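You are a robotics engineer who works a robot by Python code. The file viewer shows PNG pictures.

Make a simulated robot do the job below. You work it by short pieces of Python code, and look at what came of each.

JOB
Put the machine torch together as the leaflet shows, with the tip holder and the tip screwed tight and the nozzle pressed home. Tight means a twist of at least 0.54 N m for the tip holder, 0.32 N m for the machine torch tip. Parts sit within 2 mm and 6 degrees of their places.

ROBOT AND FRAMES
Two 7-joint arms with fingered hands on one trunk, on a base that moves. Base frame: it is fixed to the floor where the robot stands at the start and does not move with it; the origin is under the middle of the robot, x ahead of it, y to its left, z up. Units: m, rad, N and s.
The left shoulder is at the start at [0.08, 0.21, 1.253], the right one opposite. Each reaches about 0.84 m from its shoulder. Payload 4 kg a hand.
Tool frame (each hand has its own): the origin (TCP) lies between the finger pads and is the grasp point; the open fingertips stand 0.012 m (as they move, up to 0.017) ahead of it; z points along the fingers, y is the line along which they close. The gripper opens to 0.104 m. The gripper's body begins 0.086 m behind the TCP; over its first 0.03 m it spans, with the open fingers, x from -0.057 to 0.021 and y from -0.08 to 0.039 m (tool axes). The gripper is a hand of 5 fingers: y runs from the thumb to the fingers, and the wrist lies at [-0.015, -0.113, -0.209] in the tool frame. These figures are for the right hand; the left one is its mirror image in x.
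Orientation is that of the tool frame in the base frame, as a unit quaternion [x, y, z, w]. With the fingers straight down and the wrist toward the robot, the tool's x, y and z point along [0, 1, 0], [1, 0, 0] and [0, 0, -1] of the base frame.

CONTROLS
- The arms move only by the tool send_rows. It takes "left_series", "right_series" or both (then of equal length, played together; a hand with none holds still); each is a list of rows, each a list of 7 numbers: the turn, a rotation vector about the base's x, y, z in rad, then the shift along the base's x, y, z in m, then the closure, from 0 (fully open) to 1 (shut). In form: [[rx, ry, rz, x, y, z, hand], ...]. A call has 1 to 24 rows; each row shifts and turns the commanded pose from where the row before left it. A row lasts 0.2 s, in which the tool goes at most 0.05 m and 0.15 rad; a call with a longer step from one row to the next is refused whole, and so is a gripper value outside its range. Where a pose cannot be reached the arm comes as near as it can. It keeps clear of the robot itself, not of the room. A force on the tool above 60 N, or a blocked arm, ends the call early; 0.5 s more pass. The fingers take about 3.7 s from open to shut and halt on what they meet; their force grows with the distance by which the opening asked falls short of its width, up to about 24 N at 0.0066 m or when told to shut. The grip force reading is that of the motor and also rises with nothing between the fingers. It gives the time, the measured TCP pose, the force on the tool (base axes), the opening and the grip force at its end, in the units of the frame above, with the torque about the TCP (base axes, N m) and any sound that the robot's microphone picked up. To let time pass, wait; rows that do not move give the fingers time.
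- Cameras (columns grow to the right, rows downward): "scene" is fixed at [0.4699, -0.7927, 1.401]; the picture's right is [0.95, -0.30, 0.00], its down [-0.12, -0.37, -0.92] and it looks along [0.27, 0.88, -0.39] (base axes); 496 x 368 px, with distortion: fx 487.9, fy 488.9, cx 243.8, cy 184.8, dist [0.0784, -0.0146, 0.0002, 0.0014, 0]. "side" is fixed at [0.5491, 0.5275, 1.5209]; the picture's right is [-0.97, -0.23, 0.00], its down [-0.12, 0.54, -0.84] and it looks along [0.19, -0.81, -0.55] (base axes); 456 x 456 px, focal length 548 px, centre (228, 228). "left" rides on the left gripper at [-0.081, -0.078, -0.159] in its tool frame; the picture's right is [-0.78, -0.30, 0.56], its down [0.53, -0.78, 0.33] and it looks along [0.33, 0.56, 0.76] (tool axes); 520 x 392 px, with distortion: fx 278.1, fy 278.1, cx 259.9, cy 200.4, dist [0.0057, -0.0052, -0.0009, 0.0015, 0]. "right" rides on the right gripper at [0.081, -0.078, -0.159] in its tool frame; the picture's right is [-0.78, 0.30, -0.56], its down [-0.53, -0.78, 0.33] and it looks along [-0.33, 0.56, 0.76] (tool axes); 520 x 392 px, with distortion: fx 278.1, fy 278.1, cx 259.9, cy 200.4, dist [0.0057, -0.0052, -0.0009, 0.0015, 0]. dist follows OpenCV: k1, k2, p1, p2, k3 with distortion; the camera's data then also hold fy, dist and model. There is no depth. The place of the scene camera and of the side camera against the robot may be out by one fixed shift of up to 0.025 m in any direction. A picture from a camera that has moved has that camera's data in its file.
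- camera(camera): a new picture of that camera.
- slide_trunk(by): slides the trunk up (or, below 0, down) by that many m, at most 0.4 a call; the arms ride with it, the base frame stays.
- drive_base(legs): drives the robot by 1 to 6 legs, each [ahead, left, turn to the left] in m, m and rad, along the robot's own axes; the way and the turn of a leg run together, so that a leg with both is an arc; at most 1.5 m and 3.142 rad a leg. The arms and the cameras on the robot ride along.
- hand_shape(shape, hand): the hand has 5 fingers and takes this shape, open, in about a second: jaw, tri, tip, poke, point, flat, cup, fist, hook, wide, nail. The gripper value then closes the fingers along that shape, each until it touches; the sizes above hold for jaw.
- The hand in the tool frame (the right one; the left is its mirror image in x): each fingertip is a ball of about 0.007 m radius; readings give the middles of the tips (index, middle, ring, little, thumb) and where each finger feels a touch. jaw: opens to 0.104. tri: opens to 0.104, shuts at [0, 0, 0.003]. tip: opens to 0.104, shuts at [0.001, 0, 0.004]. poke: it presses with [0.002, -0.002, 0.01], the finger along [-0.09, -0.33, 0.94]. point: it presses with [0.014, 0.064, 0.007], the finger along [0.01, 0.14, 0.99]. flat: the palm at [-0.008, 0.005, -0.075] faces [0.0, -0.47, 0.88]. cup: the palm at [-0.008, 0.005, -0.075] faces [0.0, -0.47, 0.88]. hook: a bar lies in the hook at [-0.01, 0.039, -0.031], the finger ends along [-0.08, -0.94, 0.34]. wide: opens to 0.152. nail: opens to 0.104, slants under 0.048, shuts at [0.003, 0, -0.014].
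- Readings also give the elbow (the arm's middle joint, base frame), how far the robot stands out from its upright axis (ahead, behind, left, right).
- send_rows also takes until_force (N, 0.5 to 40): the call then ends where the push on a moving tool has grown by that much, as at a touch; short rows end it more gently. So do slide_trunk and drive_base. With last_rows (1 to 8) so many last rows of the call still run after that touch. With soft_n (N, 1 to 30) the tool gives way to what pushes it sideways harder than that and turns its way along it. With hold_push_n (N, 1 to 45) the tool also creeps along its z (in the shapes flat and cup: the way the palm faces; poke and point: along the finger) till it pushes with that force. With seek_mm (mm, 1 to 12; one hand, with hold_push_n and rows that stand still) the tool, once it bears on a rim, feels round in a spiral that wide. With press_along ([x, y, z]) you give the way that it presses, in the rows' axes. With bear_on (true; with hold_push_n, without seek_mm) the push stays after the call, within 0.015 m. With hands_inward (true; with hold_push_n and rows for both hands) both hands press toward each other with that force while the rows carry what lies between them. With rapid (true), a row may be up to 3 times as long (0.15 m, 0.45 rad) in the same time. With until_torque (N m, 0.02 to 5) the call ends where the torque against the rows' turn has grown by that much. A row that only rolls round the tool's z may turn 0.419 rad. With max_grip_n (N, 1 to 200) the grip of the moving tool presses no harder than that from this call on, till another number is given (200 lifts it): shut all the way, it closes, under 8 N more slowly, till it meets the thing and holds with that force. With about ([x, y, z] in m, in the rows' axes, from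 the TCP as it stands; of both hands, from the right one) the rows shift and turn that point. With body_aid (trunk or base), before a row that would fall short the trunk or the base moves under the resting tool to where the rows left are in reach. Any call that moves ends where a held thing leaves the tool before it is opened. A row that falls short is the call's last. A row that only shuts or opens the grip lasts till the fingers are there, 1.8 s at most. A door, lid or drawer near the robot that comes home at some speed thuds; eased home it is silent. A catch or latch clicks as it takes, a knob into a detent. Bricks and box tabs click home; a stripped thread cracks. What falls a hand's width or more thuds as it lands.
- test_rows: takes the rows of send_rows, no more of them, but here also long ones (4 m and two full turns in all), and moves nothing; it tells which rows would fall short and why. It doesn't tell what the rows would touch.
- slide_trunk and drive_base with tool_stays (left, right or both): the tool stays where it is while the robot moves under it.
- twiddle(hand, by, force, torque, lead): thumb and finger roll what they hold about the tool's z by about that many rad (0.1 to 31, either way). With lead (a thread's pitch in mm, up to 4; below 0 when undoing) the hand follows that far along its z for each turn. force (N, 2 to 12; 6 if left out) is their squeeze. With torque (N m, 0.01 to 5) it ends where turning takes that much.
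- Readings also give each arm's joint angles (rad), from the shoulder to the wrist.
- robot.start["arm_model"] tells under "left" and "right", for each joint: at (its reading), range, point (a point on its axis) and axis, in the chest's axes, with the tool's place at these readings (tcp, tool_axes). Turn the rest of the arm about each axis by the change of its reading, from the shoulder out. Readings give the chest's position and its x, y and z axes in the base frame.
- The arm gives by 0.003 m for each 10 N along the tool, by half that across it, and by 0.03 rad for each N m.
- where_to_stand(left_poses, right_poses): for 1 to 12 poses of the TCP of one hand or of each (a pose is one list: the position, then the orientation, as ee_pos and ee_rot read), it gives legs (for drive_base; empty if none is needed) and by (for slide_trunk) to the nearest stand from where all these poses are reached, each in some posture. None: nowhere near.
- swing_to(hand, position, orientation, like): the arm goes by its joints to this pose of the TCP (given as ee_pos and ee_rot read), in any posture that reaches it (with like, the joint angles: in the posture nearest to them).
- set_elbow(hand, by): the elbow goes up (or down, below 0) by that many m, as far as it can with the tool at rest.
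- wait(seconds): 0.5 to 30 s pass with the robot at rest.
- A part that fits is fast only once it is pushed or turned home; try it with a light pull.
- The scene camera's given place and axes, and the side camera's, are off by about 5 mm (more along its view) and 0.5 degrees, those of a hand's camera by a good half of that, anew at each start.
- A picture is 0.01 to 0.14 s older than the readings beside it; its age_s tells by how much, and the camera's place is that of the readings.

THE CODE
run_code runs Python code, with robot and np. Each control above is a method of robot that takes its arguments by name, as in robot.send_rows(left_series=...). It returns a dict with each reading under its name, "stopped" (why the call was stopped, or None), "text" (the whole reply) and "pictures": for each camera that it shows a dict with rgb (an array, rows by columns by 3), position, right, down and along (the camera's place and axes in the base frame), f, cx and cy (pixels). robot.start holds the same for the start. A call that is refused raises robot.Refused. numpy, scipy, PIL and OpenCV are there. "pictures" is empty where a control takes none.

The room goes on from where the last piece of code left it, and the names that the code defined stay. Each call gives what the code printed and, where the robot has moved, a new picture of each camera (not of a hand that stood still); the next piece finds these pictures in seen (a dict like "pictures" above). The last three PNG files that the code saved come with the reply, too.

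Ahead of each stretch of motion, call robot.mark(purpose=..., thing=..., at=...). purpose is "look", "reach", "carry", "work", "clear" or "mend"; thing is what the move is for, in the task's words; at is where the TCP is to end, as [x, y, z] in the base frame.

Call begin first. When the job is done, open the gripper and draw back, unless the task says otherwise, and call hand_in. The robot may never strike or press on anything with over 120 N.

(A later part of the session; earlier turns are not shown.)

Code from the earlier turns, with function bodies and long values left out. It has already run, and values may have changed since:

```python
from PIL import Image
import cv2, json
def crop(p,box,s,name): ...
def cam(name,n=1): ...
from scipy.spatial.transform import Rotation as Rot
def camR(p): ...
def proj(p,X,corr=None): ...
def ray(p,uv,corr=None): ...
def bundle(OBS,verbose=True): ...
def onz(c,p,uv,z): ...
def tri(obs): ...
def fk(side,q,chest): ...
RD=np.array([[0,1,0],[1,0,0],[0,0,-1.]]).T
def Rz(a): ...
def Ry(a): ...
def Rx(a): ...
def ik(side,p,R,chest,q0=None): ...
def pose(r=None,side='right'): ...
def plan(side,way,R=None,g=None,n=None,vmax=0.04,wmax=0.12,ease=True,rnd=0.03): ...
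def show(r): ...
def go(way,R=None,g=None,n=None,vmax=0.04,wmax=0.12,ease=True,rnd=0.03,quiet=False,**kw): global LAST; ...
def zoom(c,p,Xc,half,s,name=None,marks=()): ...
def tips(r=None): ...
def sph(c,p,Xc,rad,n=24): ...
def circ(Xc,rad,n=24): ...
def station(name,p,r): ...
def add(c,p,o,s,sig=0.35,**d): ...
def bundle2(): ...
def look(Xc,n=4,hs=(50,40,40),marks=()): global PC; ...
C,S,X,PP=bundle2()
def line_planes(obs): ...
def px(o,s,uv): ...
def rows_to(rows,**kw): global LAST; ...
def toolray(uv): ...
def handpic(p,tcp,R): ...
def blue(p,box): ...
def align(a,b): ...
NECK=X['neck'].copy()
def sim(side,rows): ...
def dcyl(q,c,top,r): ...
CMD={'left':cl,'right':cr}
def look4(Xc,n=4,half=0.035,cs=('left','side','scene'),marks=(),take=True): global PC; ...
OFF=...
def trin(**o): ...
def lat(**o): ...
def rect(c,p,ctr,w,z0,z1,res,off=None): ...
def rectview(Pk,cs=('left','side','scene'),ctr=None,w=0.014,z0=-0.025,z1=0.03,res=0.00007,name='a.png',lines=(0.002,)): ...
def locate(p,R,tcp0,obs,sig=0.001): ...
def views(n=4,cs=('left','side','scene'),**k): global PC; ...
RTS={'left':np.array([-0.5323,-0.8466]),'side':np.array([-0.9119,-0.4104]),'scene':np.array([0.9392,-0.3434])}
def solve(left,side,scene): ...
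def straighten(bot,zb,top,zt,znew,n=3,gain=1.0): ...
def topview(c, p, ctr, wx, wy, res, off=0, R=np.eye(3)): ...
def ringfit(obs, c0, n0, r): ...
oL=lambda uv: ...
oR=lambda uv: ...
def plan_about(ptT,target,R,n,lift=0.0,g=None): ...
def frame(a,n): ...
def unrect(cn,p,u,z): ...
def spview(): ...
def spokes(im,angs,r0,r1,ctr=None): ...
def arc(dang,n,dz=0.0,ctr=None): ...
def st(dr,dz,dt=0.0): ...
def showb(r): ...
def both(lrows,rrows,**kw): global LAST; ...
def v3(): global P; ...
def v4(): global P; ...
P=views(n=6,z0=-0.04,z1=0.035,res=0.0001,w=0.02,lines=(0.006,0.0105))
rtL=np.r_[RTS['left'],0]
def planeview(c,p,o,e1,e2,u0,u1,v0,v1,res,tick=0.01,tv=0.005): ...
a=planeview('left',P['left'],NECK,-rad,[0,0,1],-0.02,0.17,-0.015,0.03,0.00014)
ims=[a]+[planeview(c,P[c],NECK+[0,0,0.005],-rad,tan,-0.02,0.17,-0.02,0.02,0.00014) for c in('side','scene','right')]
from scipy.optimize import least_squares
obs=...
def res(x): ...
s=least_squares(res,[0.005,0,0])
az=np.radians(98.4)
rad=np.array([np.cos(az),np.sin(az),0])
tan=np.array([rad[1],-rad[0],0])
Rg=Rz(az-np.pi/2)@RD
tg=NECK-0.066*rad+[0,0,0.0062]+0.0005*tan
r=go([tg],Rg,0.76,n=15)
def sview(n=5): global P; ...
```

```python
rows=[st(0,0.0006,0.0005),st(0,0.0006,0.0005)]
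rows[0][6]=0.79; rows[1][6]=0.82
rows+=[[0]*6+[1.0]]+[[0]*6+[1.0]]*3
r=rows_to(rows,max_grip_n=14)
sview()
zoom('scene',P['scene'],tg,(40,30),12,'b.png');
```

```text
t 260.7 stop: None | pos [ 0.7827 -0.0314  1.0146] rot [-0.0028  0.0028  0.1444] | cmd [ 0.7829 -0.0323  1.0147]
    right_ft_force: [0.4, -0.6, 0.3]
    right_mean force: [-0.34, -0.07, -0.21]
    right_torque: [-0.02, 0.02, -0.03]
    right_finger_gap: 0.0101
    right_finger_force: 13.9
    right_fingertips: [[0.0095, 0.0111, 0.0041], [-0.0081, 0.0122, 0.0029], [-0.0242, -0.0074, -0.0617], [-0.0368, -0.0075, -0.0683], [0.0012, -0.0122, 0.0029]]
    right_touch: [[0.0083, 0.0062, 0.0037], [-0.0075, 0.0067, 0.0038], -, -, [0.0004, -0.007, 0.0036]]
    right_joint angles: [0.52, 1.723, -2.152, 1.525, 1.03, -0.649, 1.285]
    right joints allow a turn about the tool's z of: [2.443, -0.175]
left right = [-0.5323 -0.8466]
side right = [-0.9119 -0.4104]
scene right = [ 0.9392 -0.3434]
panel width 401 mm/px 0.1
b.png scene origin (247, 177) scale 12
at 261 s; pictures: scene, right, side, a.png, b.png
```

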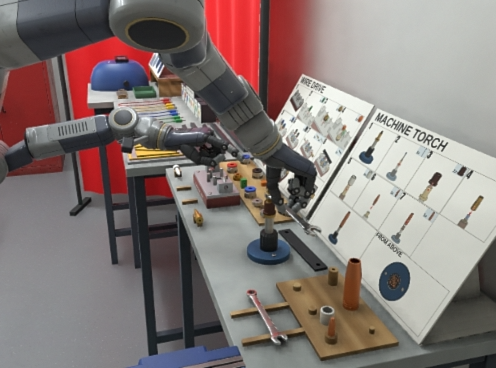

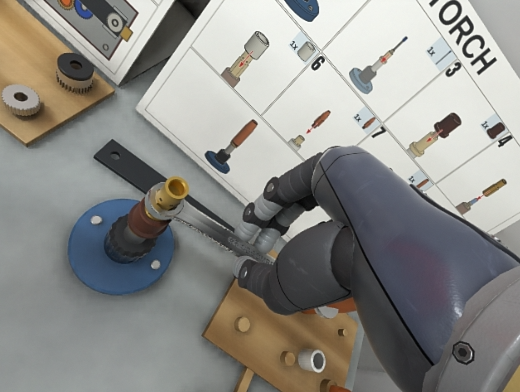

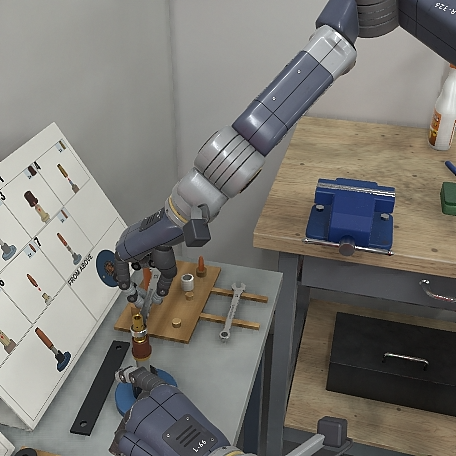

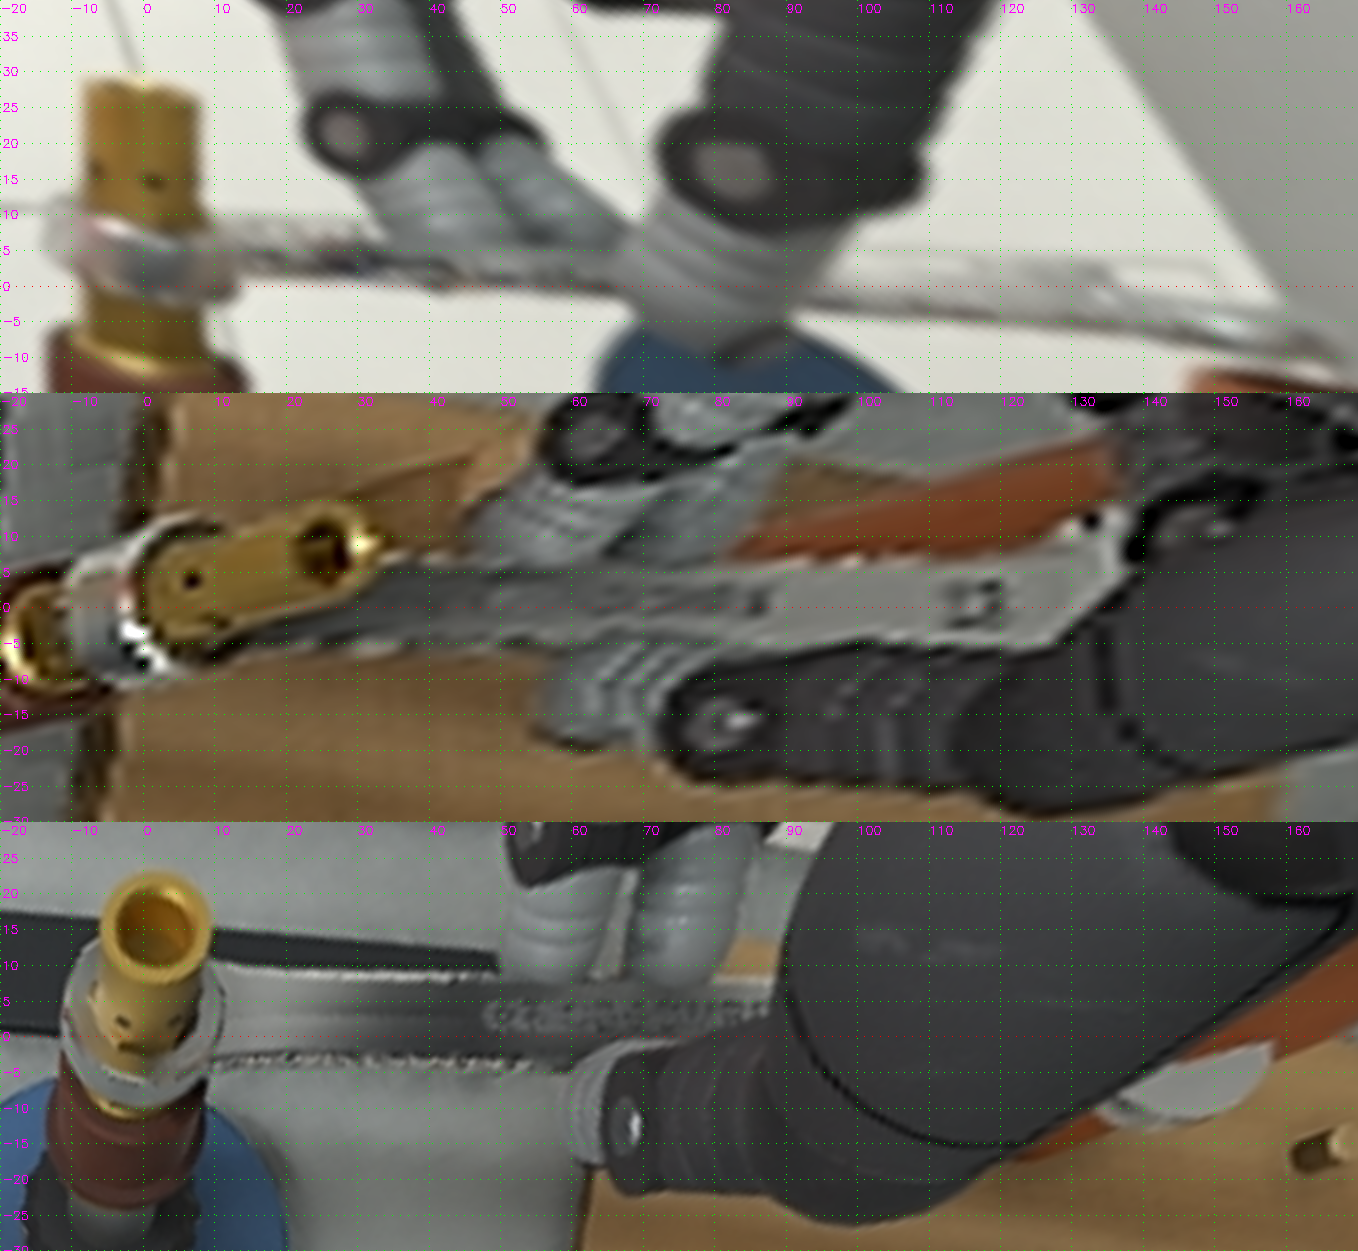

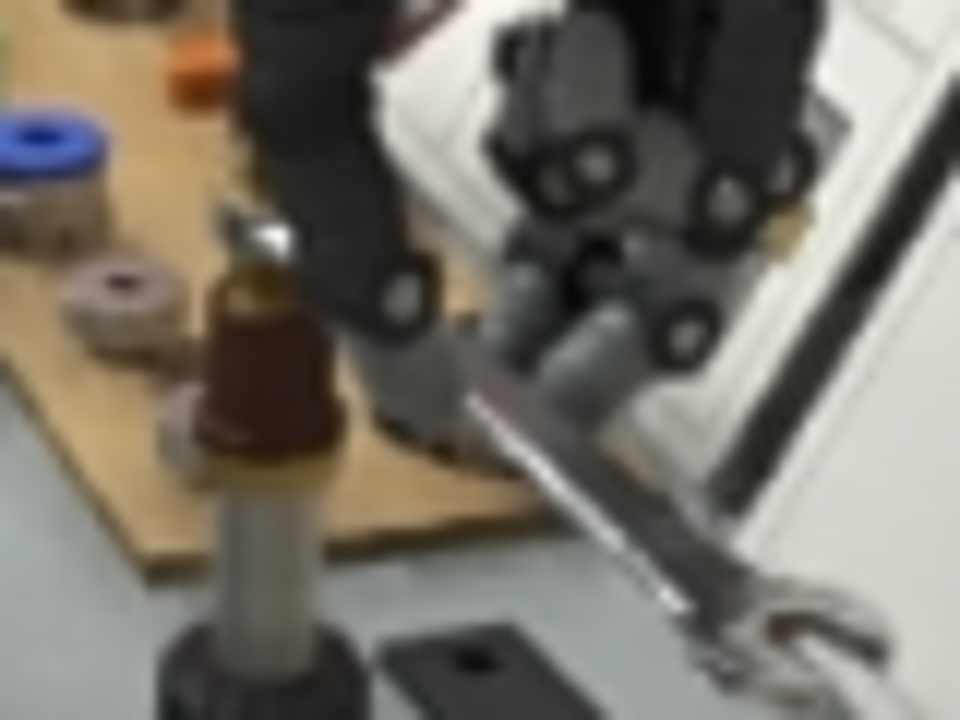

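```python
def about_rows(rvs,ctr,dps=None):
    c=CMD['right']; p=c['p'].copy(); rows=[]; ctr=np.array(ctr,float)
    for i,rv in enumerate(rvs):
        d=np.zeros(3) if dps is None else np.array(dps[i])
        q=ctr+Rot.from_rotvec(rv).as_matrix()@(p-ctr)+d; ctr=ctr+d; rows.append(list(rv)+list(q-p)+[c['g']]); p=q
    return rows
def tq(r):
    p,R=pose(r); d=p-NECK; F=np.array(r.get('right_mean force',r['right_ft_force'])); T=np.array(r['right_torque'])
    t=T[2]+d[0]*F[1]-d[1]*F[0]
    print('yaw %.1f deg, azim %.1f, r %.1f, twist %.3f N m (Tz %.2f), F'%(np.degrees(np.arctan2(R[1,0],R[0,0])),np.degrees(np.arctan2(-d[1],-d[0])),1000*np.hypot(*d[:2]),t,T[2]),F); return t
print([k for k in r if 'mean' in k])
RC=NECK+[0,0,0.0062]
rvs=[np.radians(-1.4)*tan]*2+[[0,0,np.radians(-2.0)]]*14
rows=about_rows(rvs,RC)
print(robot.test_rows(right_series=[[float(v) for v in x] for x in rows])['text'])
robot.mark(purpose='work',thing='tip holder',at=[float(v) for v in sim('right',np.array(rows))[-1][0]])
r=rows_to(rows,until_force=6); tq(r)
r=robot.wait(seconds=0.5); LAST=r; tq(r)
```

```text
['left_mean force', 'right_mean force']
every row is in reach
right fingertips at the last pose, as now bent (base frame): [[0.764, -0.025, 1.013], [0.759, -0.042, 1.014], [0.737, -0.047, 1.081], [0.732, -0.058, 1.087], [0.739, -0.026, 1.015]]
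t 262.7 stop: stopped in row 7 (right hand): the force on the tool changed by as much as was asked; the commanded pose now lies on the row's line, as far along as the tool got | pos [ 0.7783 -0.0325  1.0204] rot [-0.0537 -0.0085  0.017 ] | cmd [ 0.7783 -0.0325  1.0204]
    right_ft_force: [2.2, 0.8, 3.3]
    right_torque: [0.06, -0.03, 0.0]
    right_finger_gap: 0.0072
    right_finger_force: 13.6
    right_fingertips: [[0.0077, 0.0077, 0.0028], [-0.0091, 0.006, 0.0016], [-0.0247, -0.0052, -0.0656], [-0.0372, -0.0064, -0.0716], [0.0013, -0.0015, -0.0013]]
    right_joint angles: [0.469, 1.737, -2.142, 1.557, 0.97, -0.817, 1.456]
    right joints allow a turn about the tool's z of: [2.269, -0.349]
    stopped in row 7 (right hand): the force on the tool changed by as much as was asked; the commanded pose now lies on the row's line, as far along as the tool got
yaw 91.0 deg, azim 95.7, r 65.6, twist 0.149 N m (Tz 0.00), F [2.2 0.8 3.3]
yaw 90.5 deg, azim 95.2, r 64.9, twist 0.084 N m (Tz -0.01), F [1.44 0.14 4.5 ]
at 263 s; pictures: scene, right, side
```

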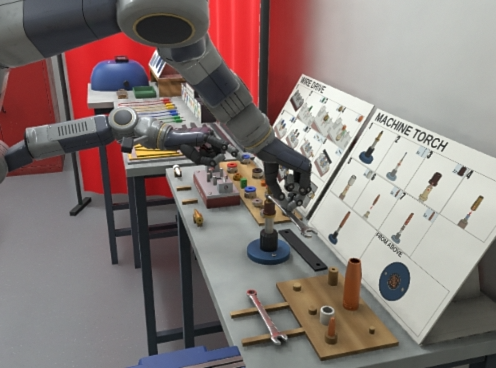

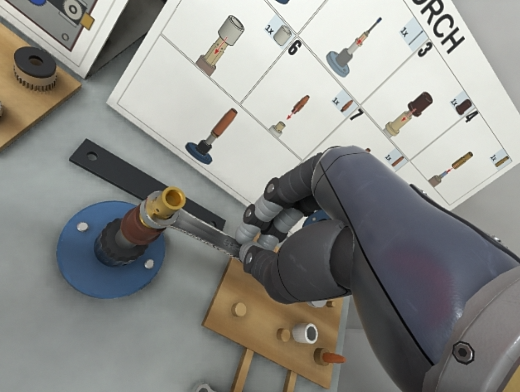

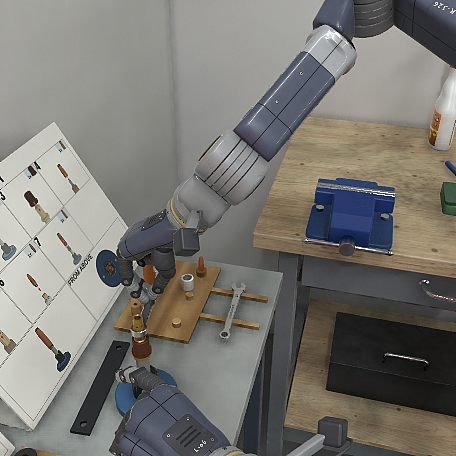

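```python
print(r['text'])
sview()
zoom('scene',P['scene'],tg,(40,30),12,'b.png');
crop(P['right'],(130,160,320,300),6,'c.png')
```

```text
t: 263.2
left_ee_pos: [0.7104, 0.1793, 1.0147]
left_ee_rot: [0.81, 0.478, 0.173, 0.293]
left_ft_force: [0.0, -0.4, -0.2]
left_mean force: [0.04, -0.24, 0.47]
left_torque: [0.0, 0.0, 0.03]
left_finger_gap: 0.0959
left_finger_force: 0.1
left_shape: point
left_fingertips: [[-0.014, 0.062, -0.0002], [0.0087, -0.0066, -0.0585], [0.0253, -0.0101, -0.0632], [0.0371, -0.0103, -0.0672], [-0.0176, 0.0306, -0.0279]]
left_joint angles: [-0.325, -0.113, 0.257, 1.836, 0.876, -0.572, -0.864]
left_elbow: [0.2298, 0.3211, 1.0355]
right_ee_pos: [0.7776, -0.0319, 1.0211]
right_ee_rot: [0.704, 0.71, -0.017, 0.019]
right_ft_force: [2.2, -0.4, 7.6]
right_mean force: [1.44, 0.14, 4.5]
right_torque: [0.03, 0.01, -0.01]
right_finger_gap: 0.0024
right_finger_force: 1.1
right_shape: tri
right_fingertips: [[0.0088, 0.0101, 0.0025], [-0.0085, 0.0061, 0.0038], [-0.0244, -0.0069, -0.0579], [-0.0369, -0.0076, -0.0641], [0.0015, -0.0005, 0.0014]]
right_touch: [-, -, -, -, [0.0019, -0.0017, 0.0078]]
right_joint angles: [0.466, 1.737, -2.138, 1.55, 0.984, -0.822, 1.454]
right_elbow: [0.5361, -0.2565, 1.3966]
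trunk travel left (down, up): [-0.708, 0.132]
robot x, y, heading: [0.1998, 0.1027, -0.002]
stands out: [0.625, 0.27, 0.292, 0.434]
chest position: [0.2032, 0.0987, 1.3322]
chest axes: [[1.0, 0.0009, -0.0018], [-0.0009, 1.0, 0.0002], [0.0018, -0.0002, 1.0]]
left right = [-0.5323 -0.8466]
side right = [-0.9119 -0.4104]
scene right = [ 0.9392 -0.3434]
panel width 401 mm/px 0.1
b.png scene origin (247, 177) scale 12
at 263 s; pictures: a.png, b.png, c.png
```

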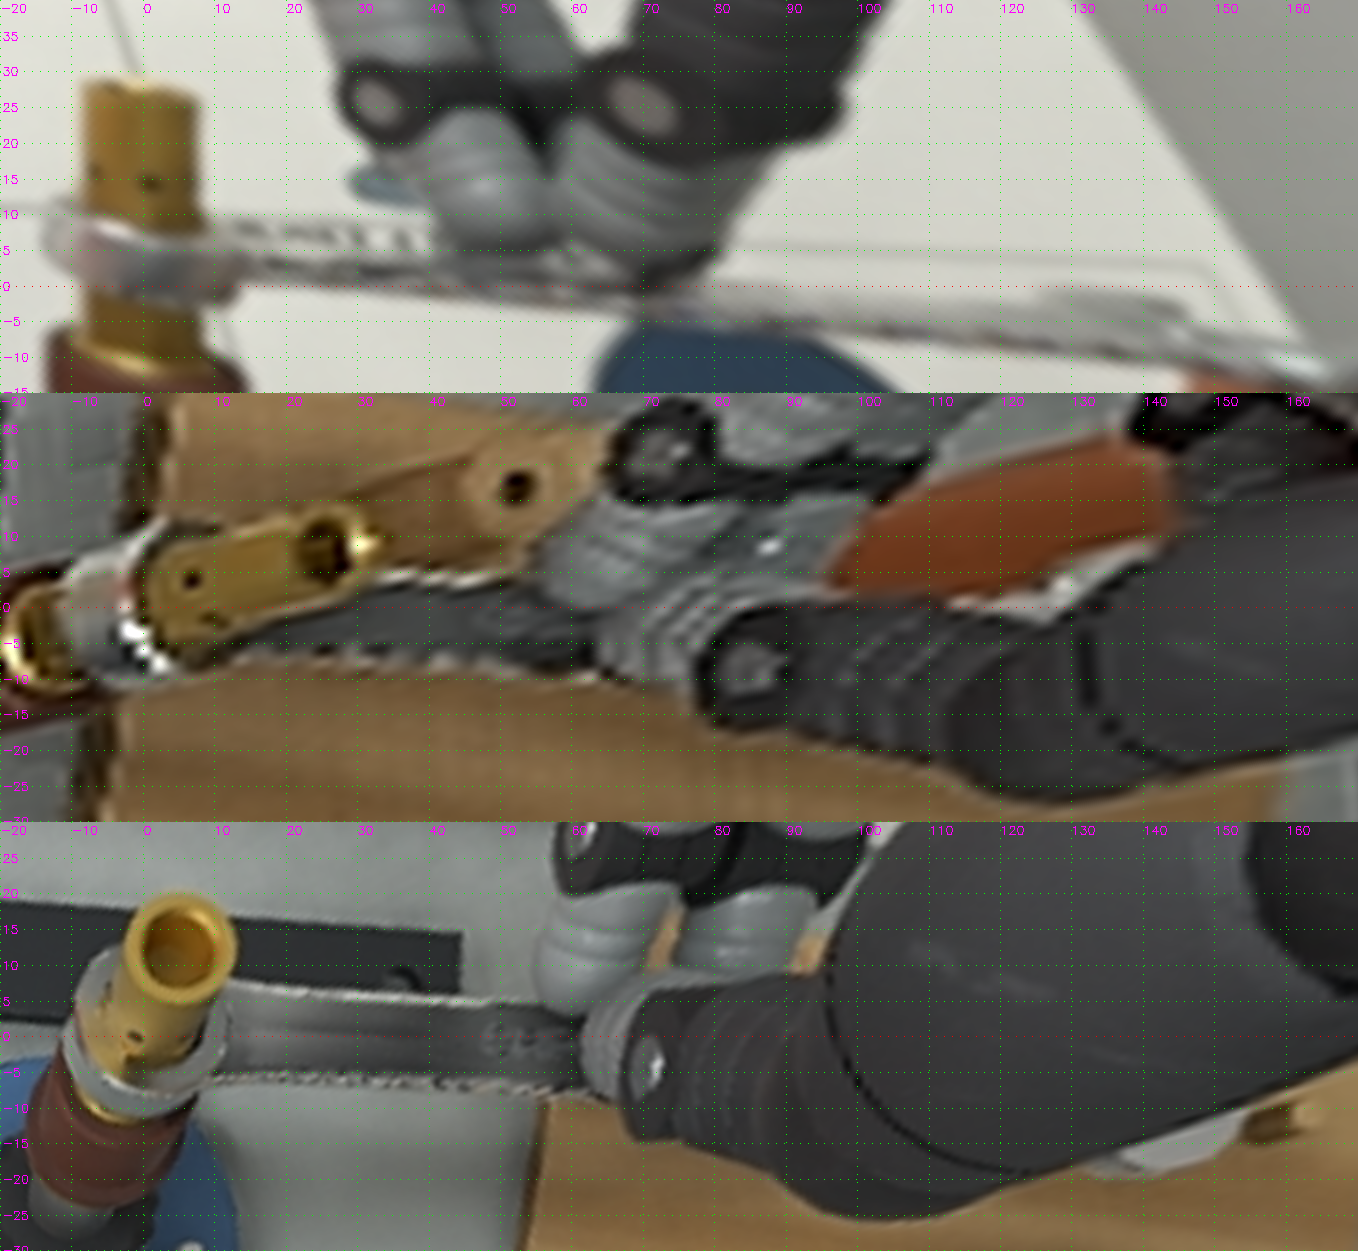

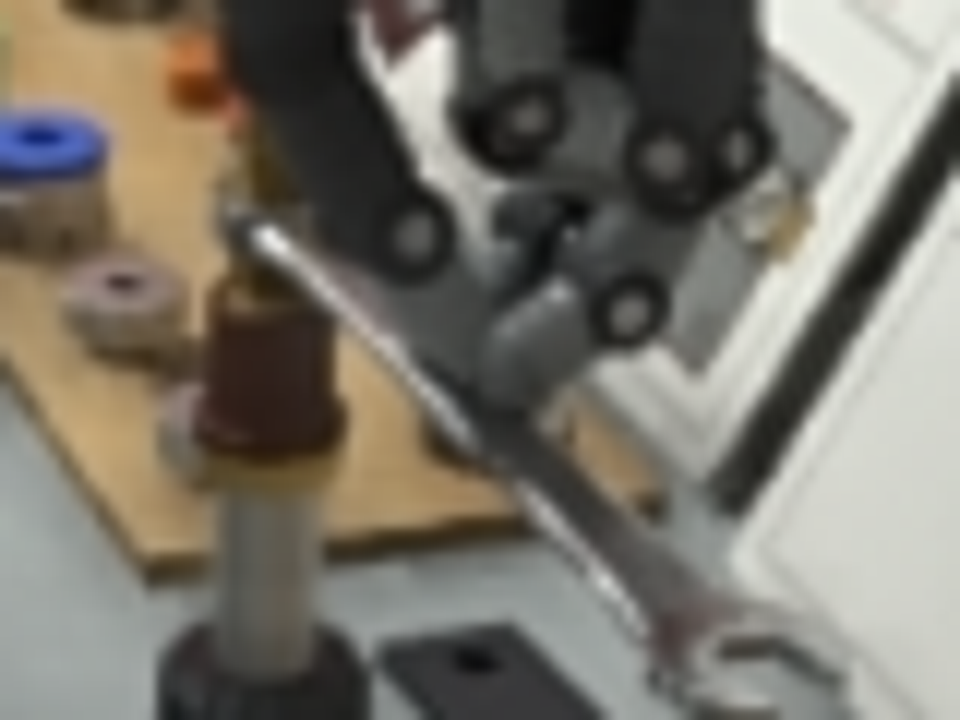

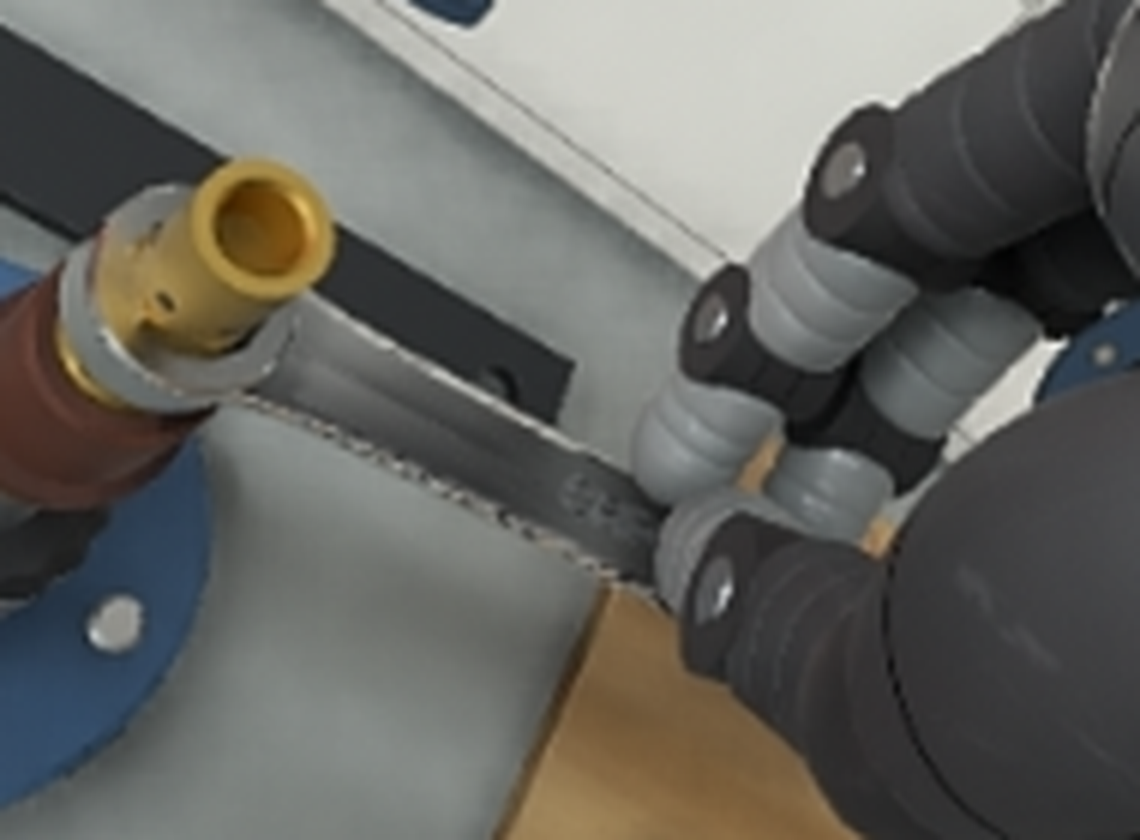

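```python
az=np.radians(96.3); rad=np.array([np.cos(az),np.sin(az),0]); tan=np.array([rad[1],-rad[0],0])
Rp=Rz(az-np.pi/2)@Ry(np.radians(-15))@RD
CT=np.array([0,0.055,-0.014])
E=NECK-0.080*rad+0.0065*tan+[0,0,0.002]
tgt=E+0.007*tan-Rp@CT; print(tgt)
def tipy(g): return np.interp(g,[0,0.76,1.0],[0.0555,0.0184,0.007])
c=CMD['right']; b0=c['p']+c['R']@np.array([0,tipy(1),0.003]); b1=tgt+Rp@np.array([0,tipy(0),0.003])
n=20; rv=Rot.from_matrix(Rp@c['R'].T).as_rotvec(); rows=[]; prev=c['p']; up=0
ss=lambda t:(lambda u:3*u*u-2*u**3)(np.clip(t,0,1))
for i in range(1,n+1):
    t=i/n; u=ss(t); g=max(0,1-i/18); Ri=Rot.from_rotvec(rv*u).as_matrix()@c['R']
    gl=min(1,max(0,1-(i-0.5)/18))
    b=b0+(b1-b0)*np.array([ss(t/0.6),ss(t/0.6),ss((t-0.55)/0.45)])+[0,0,0.008*ss(t/0.15)*(1-ss((t-0.4)/0.4))]
    p=b-Ri@np.array([0,tipy(gl),0.003]); rows.append([float(v) for v in list(rv*(u-up))+list(p-prev)+[g]]); prev=p; up=u
    th=p+Ri@np.array([0,-tipy(gl),0.003])
    f=lambda q:np.round(1000*np.array([-(q-NECK)@rad,(q-NECK)@tan,(q-NECK)[2]]),1)
    print(round(g,2),f(b),f(th))
print(robot.test_rows(right_series=rows)['text'])
save=dict(CMD['right']); CMD['right']=dict(p=tgt,R=Rp,g=0.0); ar=arc(-0.6,3); CMD['right']=save
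print(robot.test_rows(right_series=[[float(v) for v in list(rv)+list(tgt-c['p'])+[0]]]+[[float(v) for v in x] for x in ar])['text'])
```

```text
[ 0.7448 -0.0507  0.9815]
0.94 [66.7  6.6 12.3] [ 65.1 -10.   12.1]
0.89 [67.4  7.2 16.1] [ 65.4 -14.6  15.8]
0.83 [68.5  8.2 18.2] [ 66.2 -18.9  17.6]
0.78 [69.9  9.4 18.2] [ 67.2 -22.9  17.1]
0.72 [71.5 10.9 18.2] [ 68.6 -26.8  16.4]
0.67 [73.2 12.3 18.2] [ 70.1 -30.7  15.5]
0.61 [74.9 13.8 18.2] [ 71.7 -34.5  14.4]
0.56 [76.5 15.3 18.2] [ 73.3 -38.4  13. ]
0.5 [77.9 16.5 17.9] [ 74.8 -42.5  11. ]
0.44 [79.  17.5 17. ] [ 76.1 -46.8   8.3]
0.39 [79.7 18.1 15.7] [ 77.1 -51.3   4.9]
0.33 [80.  18.4 13.4] [ 77.6 -56.2   0.4]
0.28 [80.  18.4  9.6] [ 78.  -61.3  -5.7]
0.22 [80.  18.4  5.1] [ 78.4 -66.4 -12.7]
0.17 [80.  18.4  0.3] [ 78.8 -71.4 -19.9]
0.11 [80.  18.4 -4.1] [ 79.1 -76.4 -26.8]
0.06 [80.  18.4 -7.9] [ 79.5 -81.4 -33. ]
0 [ 80.   18.4 -11.2] [ 79.7 -86.4 -38.5]
0 [ 80.   18.4 -13.5] [ 79.9 -88.9 -42. ]
0 [ 80.   18.4 -14.3] [ 80.  -88.8 -43. ]
every row is in reach
right fingertips at the last pose, as now bent (base frame): [[0.753, -0.041, 0.978], [0.752, -0.06, 0.976], [0.725, -0.079, 1.032], [0.724, -0.091, 1.038], [0.743, -0.05, 0.977]]
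every row is in reach
right fingertips at the last pose, as now bent (base frame): [[0.715, -0.019, 0.978], [0.703, -0.033, 0.976], [0.671, -0.034, 1.032], [0.663, -0.043, 1.038], [0.701, -0.02, 0.977]]
at 263 s; pictures: scene, side
```

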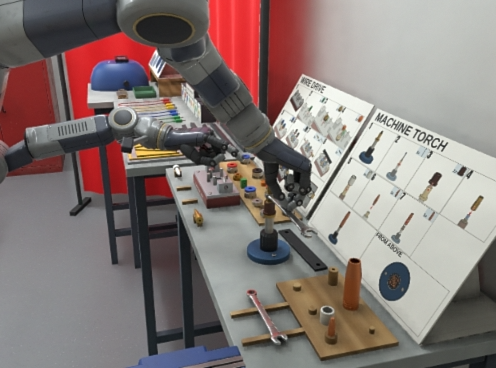

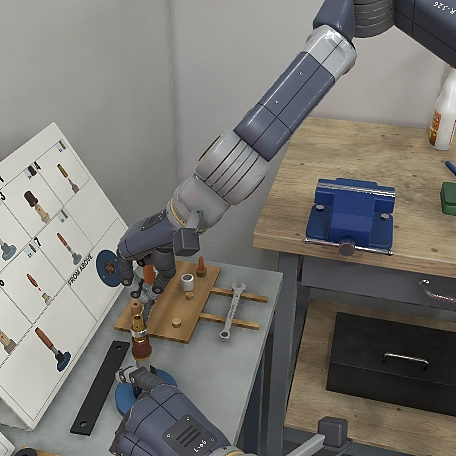

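```python
robot.mark(purpose='mend',thing='13 mm spanner',at=[float(v) for v in tgt])
r=rows_to(rows+[[0]*7]*2,max_grip_n=200)
F0=np.array(r['right_mean force']); T0=np.array(r['right_torque'])
sview()
zoom('scene',P['scene'],E,(40,30),12,'b.png');
```

```text
t 268.1 stop: None | pos [ 0.7463 -0.0503  0.9804] rot [ 0.0185 -0.2569  0.0994] | cmd [ 0.7448 -0.0507  0.9815]
    right_ft_force: [3.3, 0.2, 4.0]
    right_mean force: [2.61, 0.14, 4.14]
    right_torque: [0.07, -0.06, -0.04]
    right_finger_gap: 0.1041
    right_finger_force: 0.1
    right_fingertips: [[0.0091, 0.0611, 0.0019], [-0.0081, 0.0591, 0.0044], [-0.0246, -0.0076, -0.0566], [-0.0372, -0.008, -0.0624], [0.0004, -0.0605, 0.0022]]
    right_touch: [[0.0093, 0.0471, -0.0178], -, -, -, -]
    right_joint angles: [0.723, 1.48, -2.196, 1.763, 0.164, -0.829, 1.819]
    right joints allow a turn about the tool's z of: [2.269, -6.109]
left right = [-0.5323 -0.8466]
side right = [-0.9119 -0.4104]
scene right = [ 0.9392 -0.3434]
panel width 401 mm/px 0.1
b.png scene origin (252, 182) scale 12
at 268 s; pictures: scene, right, side, a.png, b.png
```

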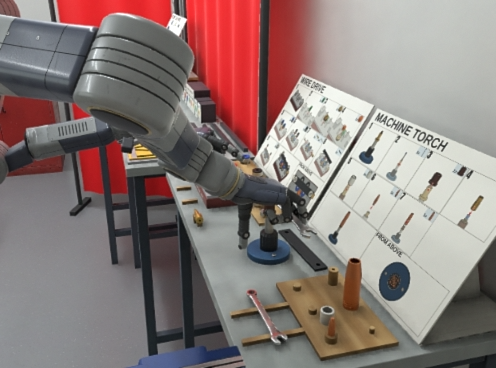

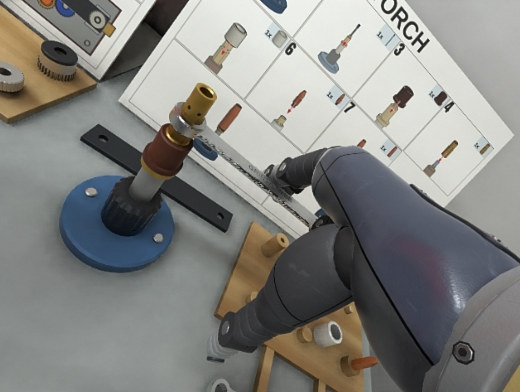

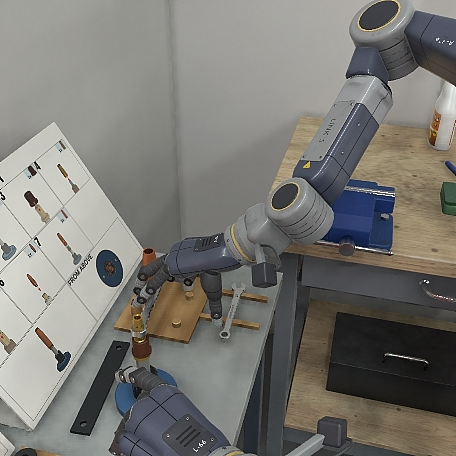

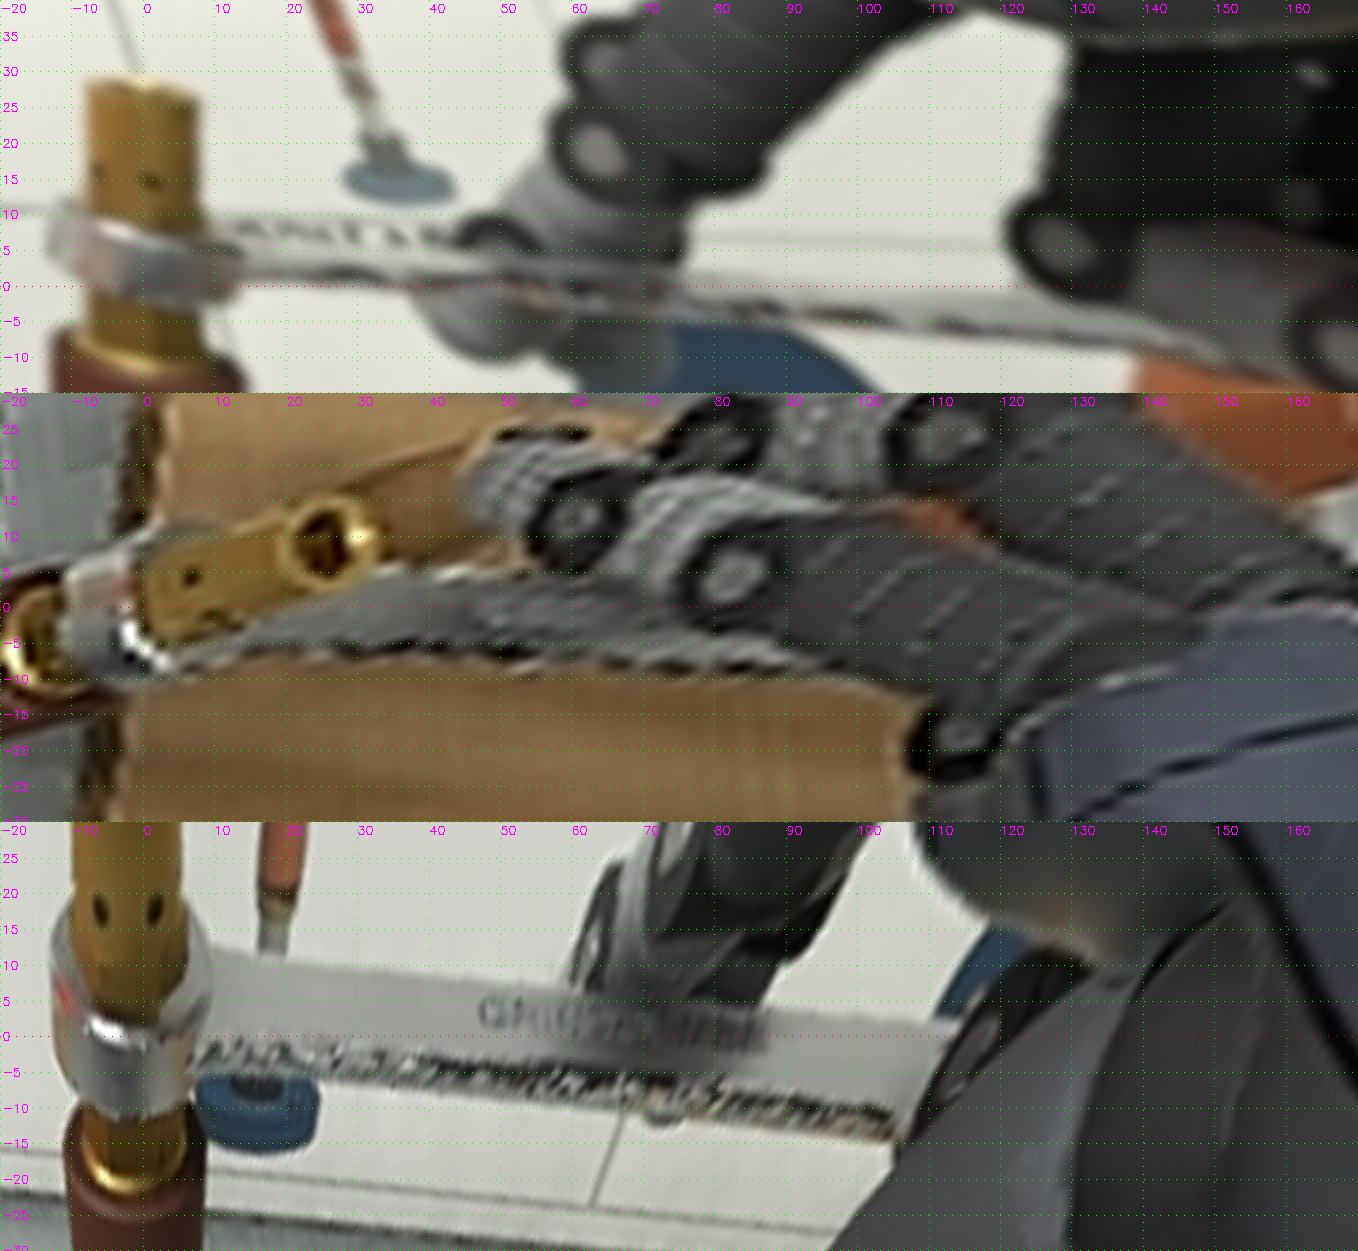

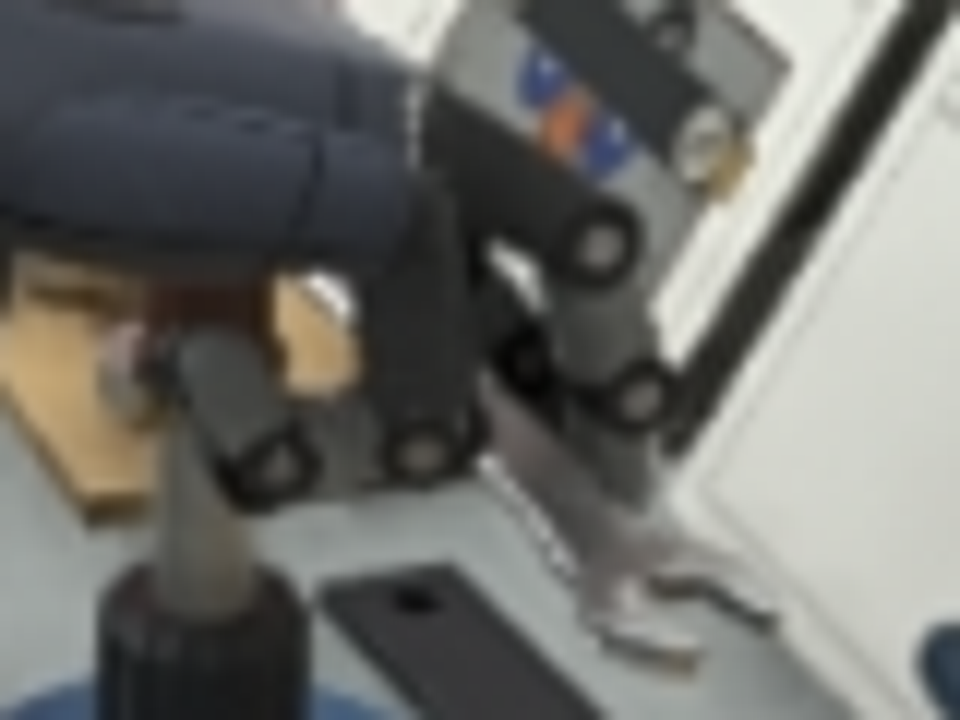

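```python
IB=np.array([0.0085,0.0432,0.0035])
b=NECK-0.098*rad+0.019*tan+[0,0,-0.0065]
tgt=b-Rp@IB; print(tgt,CMD['right']['p'])
p0=CMD['right']['p']; d=tgt-p0
mid=p0+(d@tan)*0.75*tan+[0,0,d[2]*0.6]+(d@rad)*0.15*rad
rows,c=plan('right',[mid,tgt],Rp,0.28,n=7,rnd=0.008)
r=rows_to(rows+[[0]*6+[0.28]]*3)
F0=np.array(r['right_mean force']); T0=np.array(r['right_torque'])
sview()
zoom('scene',P['scene'],b,(40,30),12,'b.png');
```

```text
[ 0.76   -0.0757  0.993 ] [ 0.7448 -0.0507  0.9815]
t 270.2 stop: None | pos [ 0.7591 -0.075   0.9893] rot [ 0.0184 -0.2509  0.1021] | cmd [ 0.76   -0.0757  0.993 ]
    right_ft_force: [-0.8, 0.1, -0.1]
    right_mean force: [-0.06, 0.04, -0.08]
    right_torque: [0.02, -0.01, 0.0]
    right_finger_gap: 0.0751
    right_finger_force: 0.1
    right_fingertips: [[0.0082, 0.0449, 0.004], [-0.0085, 0.0444, 0.0037], [-0.0246, -0.0076, -0.0566], [-0.0372, -0.0089, -0.0618], [-0.0003, -0.0458, 0.0029]]
    right_joint angles: [0.766, 1.541, -2.199, 1.735, 0.209, -0.73, 1.791]
    right joints allow a turn about the tool's z of: [2.443, -5.934]
left right = [-0.5323 -0.8466]
side right = [-0.9119 -0.4104]
scene right = [ 0.9392 -0.3434]
panel width 401 mm/px 0.1
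b.png scene origin (263, 189) scale 12
at 270 s; pictures: scene, right, side, a.png, b.png
```

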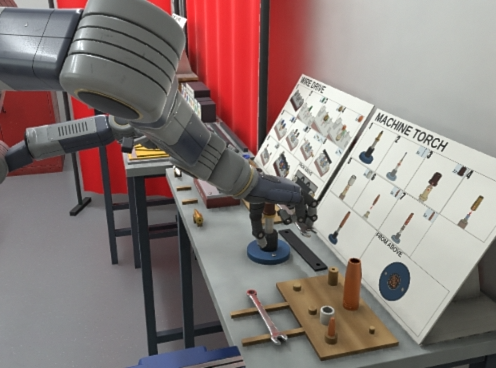

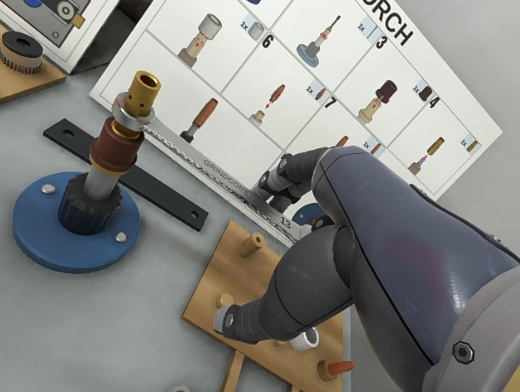

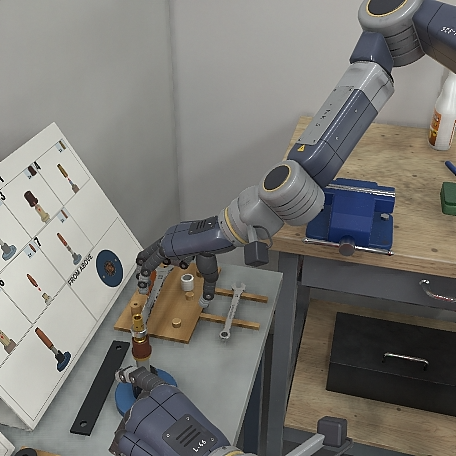

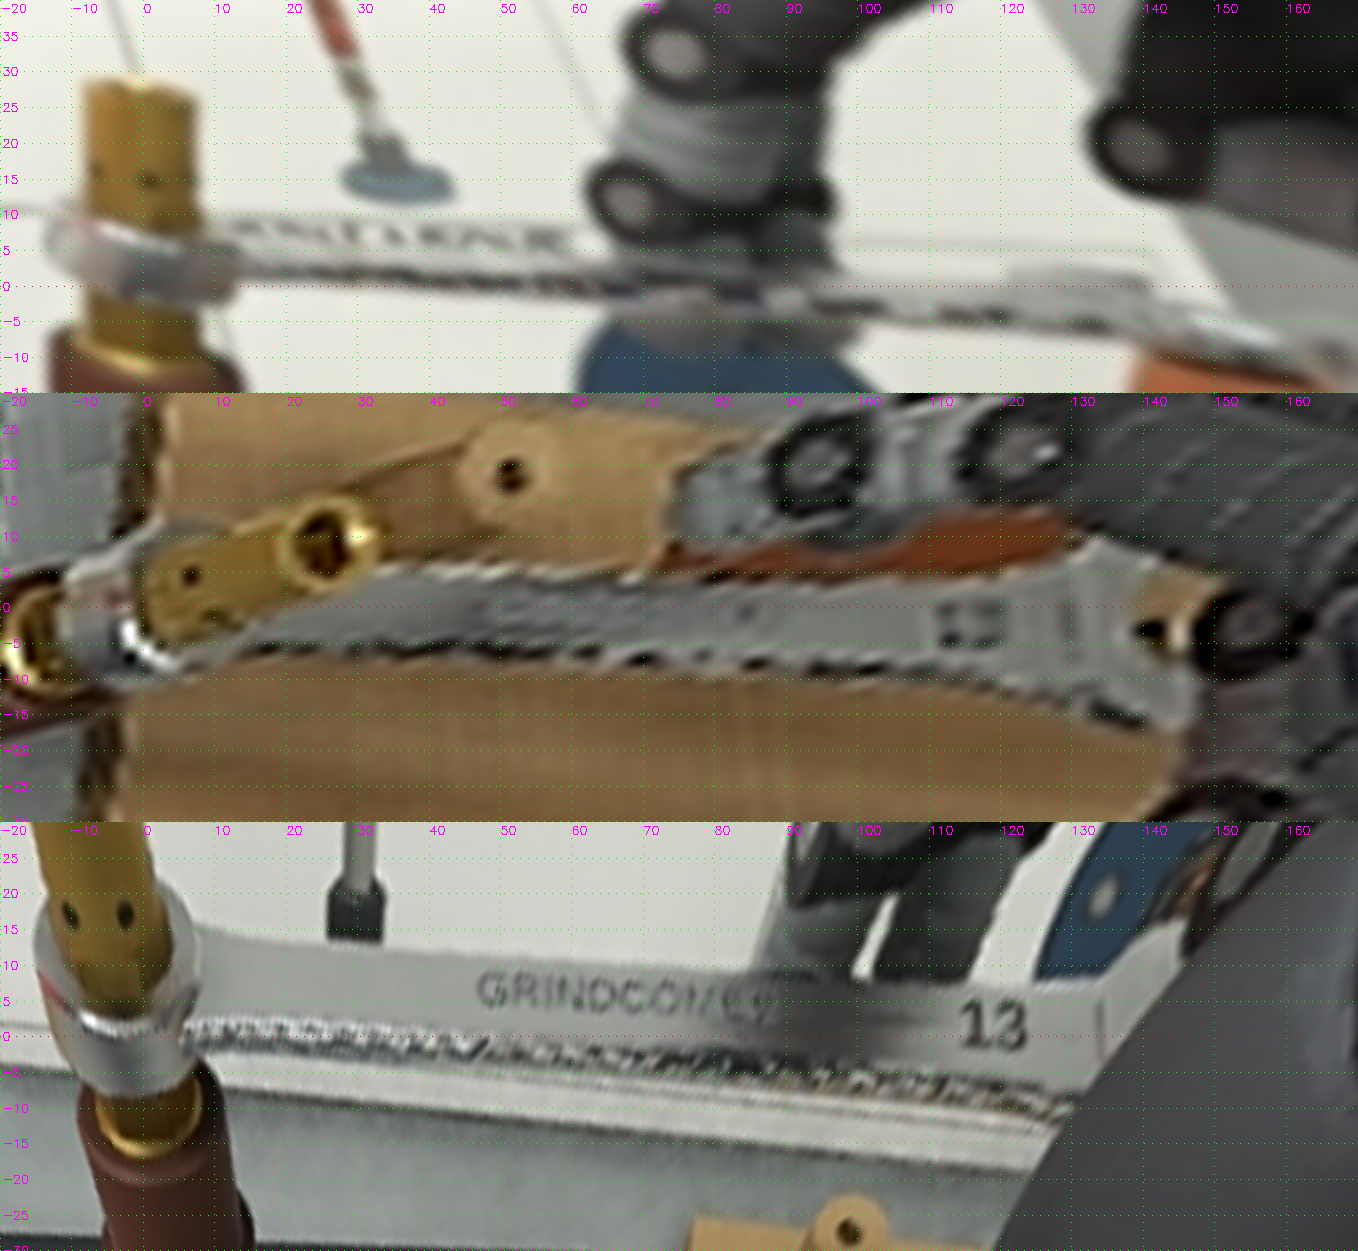

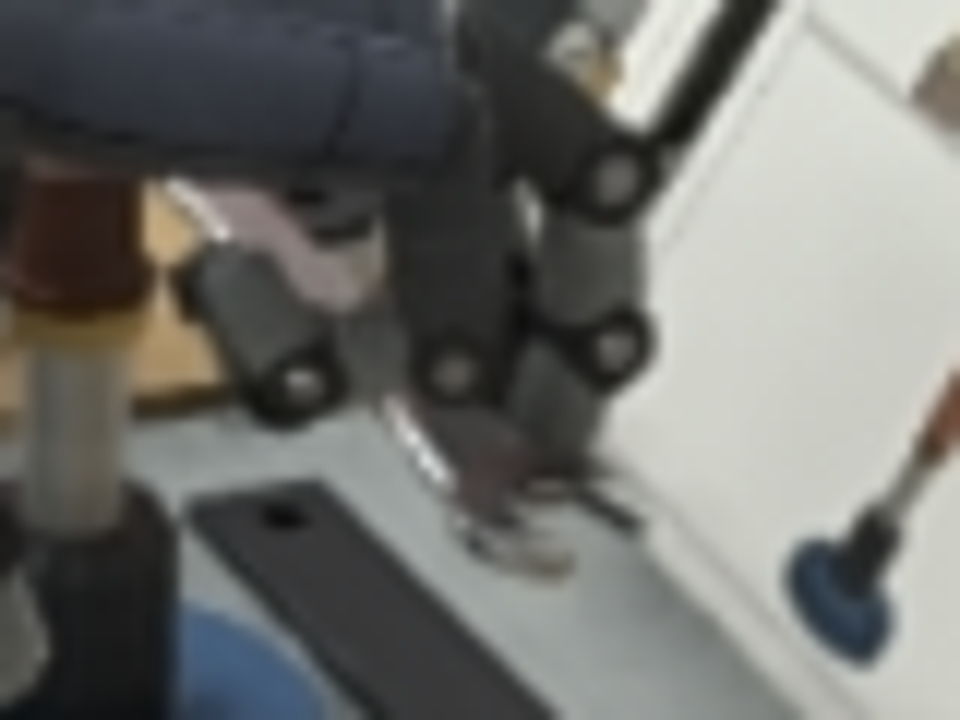

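```python
rows=about_rows([[0,0,0]]*2+[[0,0,np.radians(-1.0)]]*22,NECK,[-0.002*tan]*2+[np.zeros(3)]*22)
robot.mark(purpose='work',thing='tip holder',at=[float(v) for v in sim('right',np.array(rows))[-1][0]])
r=rows_to(rows,until_force=3.5); tq(r)
```

```text
t 273.0 stop: stopped in row 11 (right hand): the force on the tool changed by as much as was asked; the commanded pose now lies on the row's line, as far along as the tool got | pos [ 0.7421 -0.0744  0.9904] rot [ 0.0043 -0.2566 -0.0354] | cmd [ 0.7421 -0.0744  0.9904]
    right_ft_force: [4.0, 0.2, 2.0]
    right_torque: [0.02, -0.02, -0.01]
    right_finger_gap: 0.0753
    right_finger_force: 0.0
    right_fingertips: [[0.0083, 0.045, 0.0039], [-0.0085, 0.0444, 0.0037], [-0.0246, -0.0076, -0.0566], [-0.0372, -0.0089, -0.0618], [-0.0003, -0.0458, 0.0029]]
    right_touch: [[0.0092, 0.0422, -0.0089], -, -, -, -]
    right_joint angles: [0.747, 1.497, -2.176, 1.806, 0.218, -0.949, 1.861]
    right joints allow a turn about the tool's z of: [2.094, -6.109]
    stopped in row 11 (right hand): the force on the tool changed by as much as was asked; the commanded pose now lies on the row's line, as far along as the tool got
yaw 88.0 deg, azim 74.5, r 111.2, twist 0.413 N m (Tz -0.01), F [4.  0.2 2. ]
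at 273 s; pictures: scene, right, side
```

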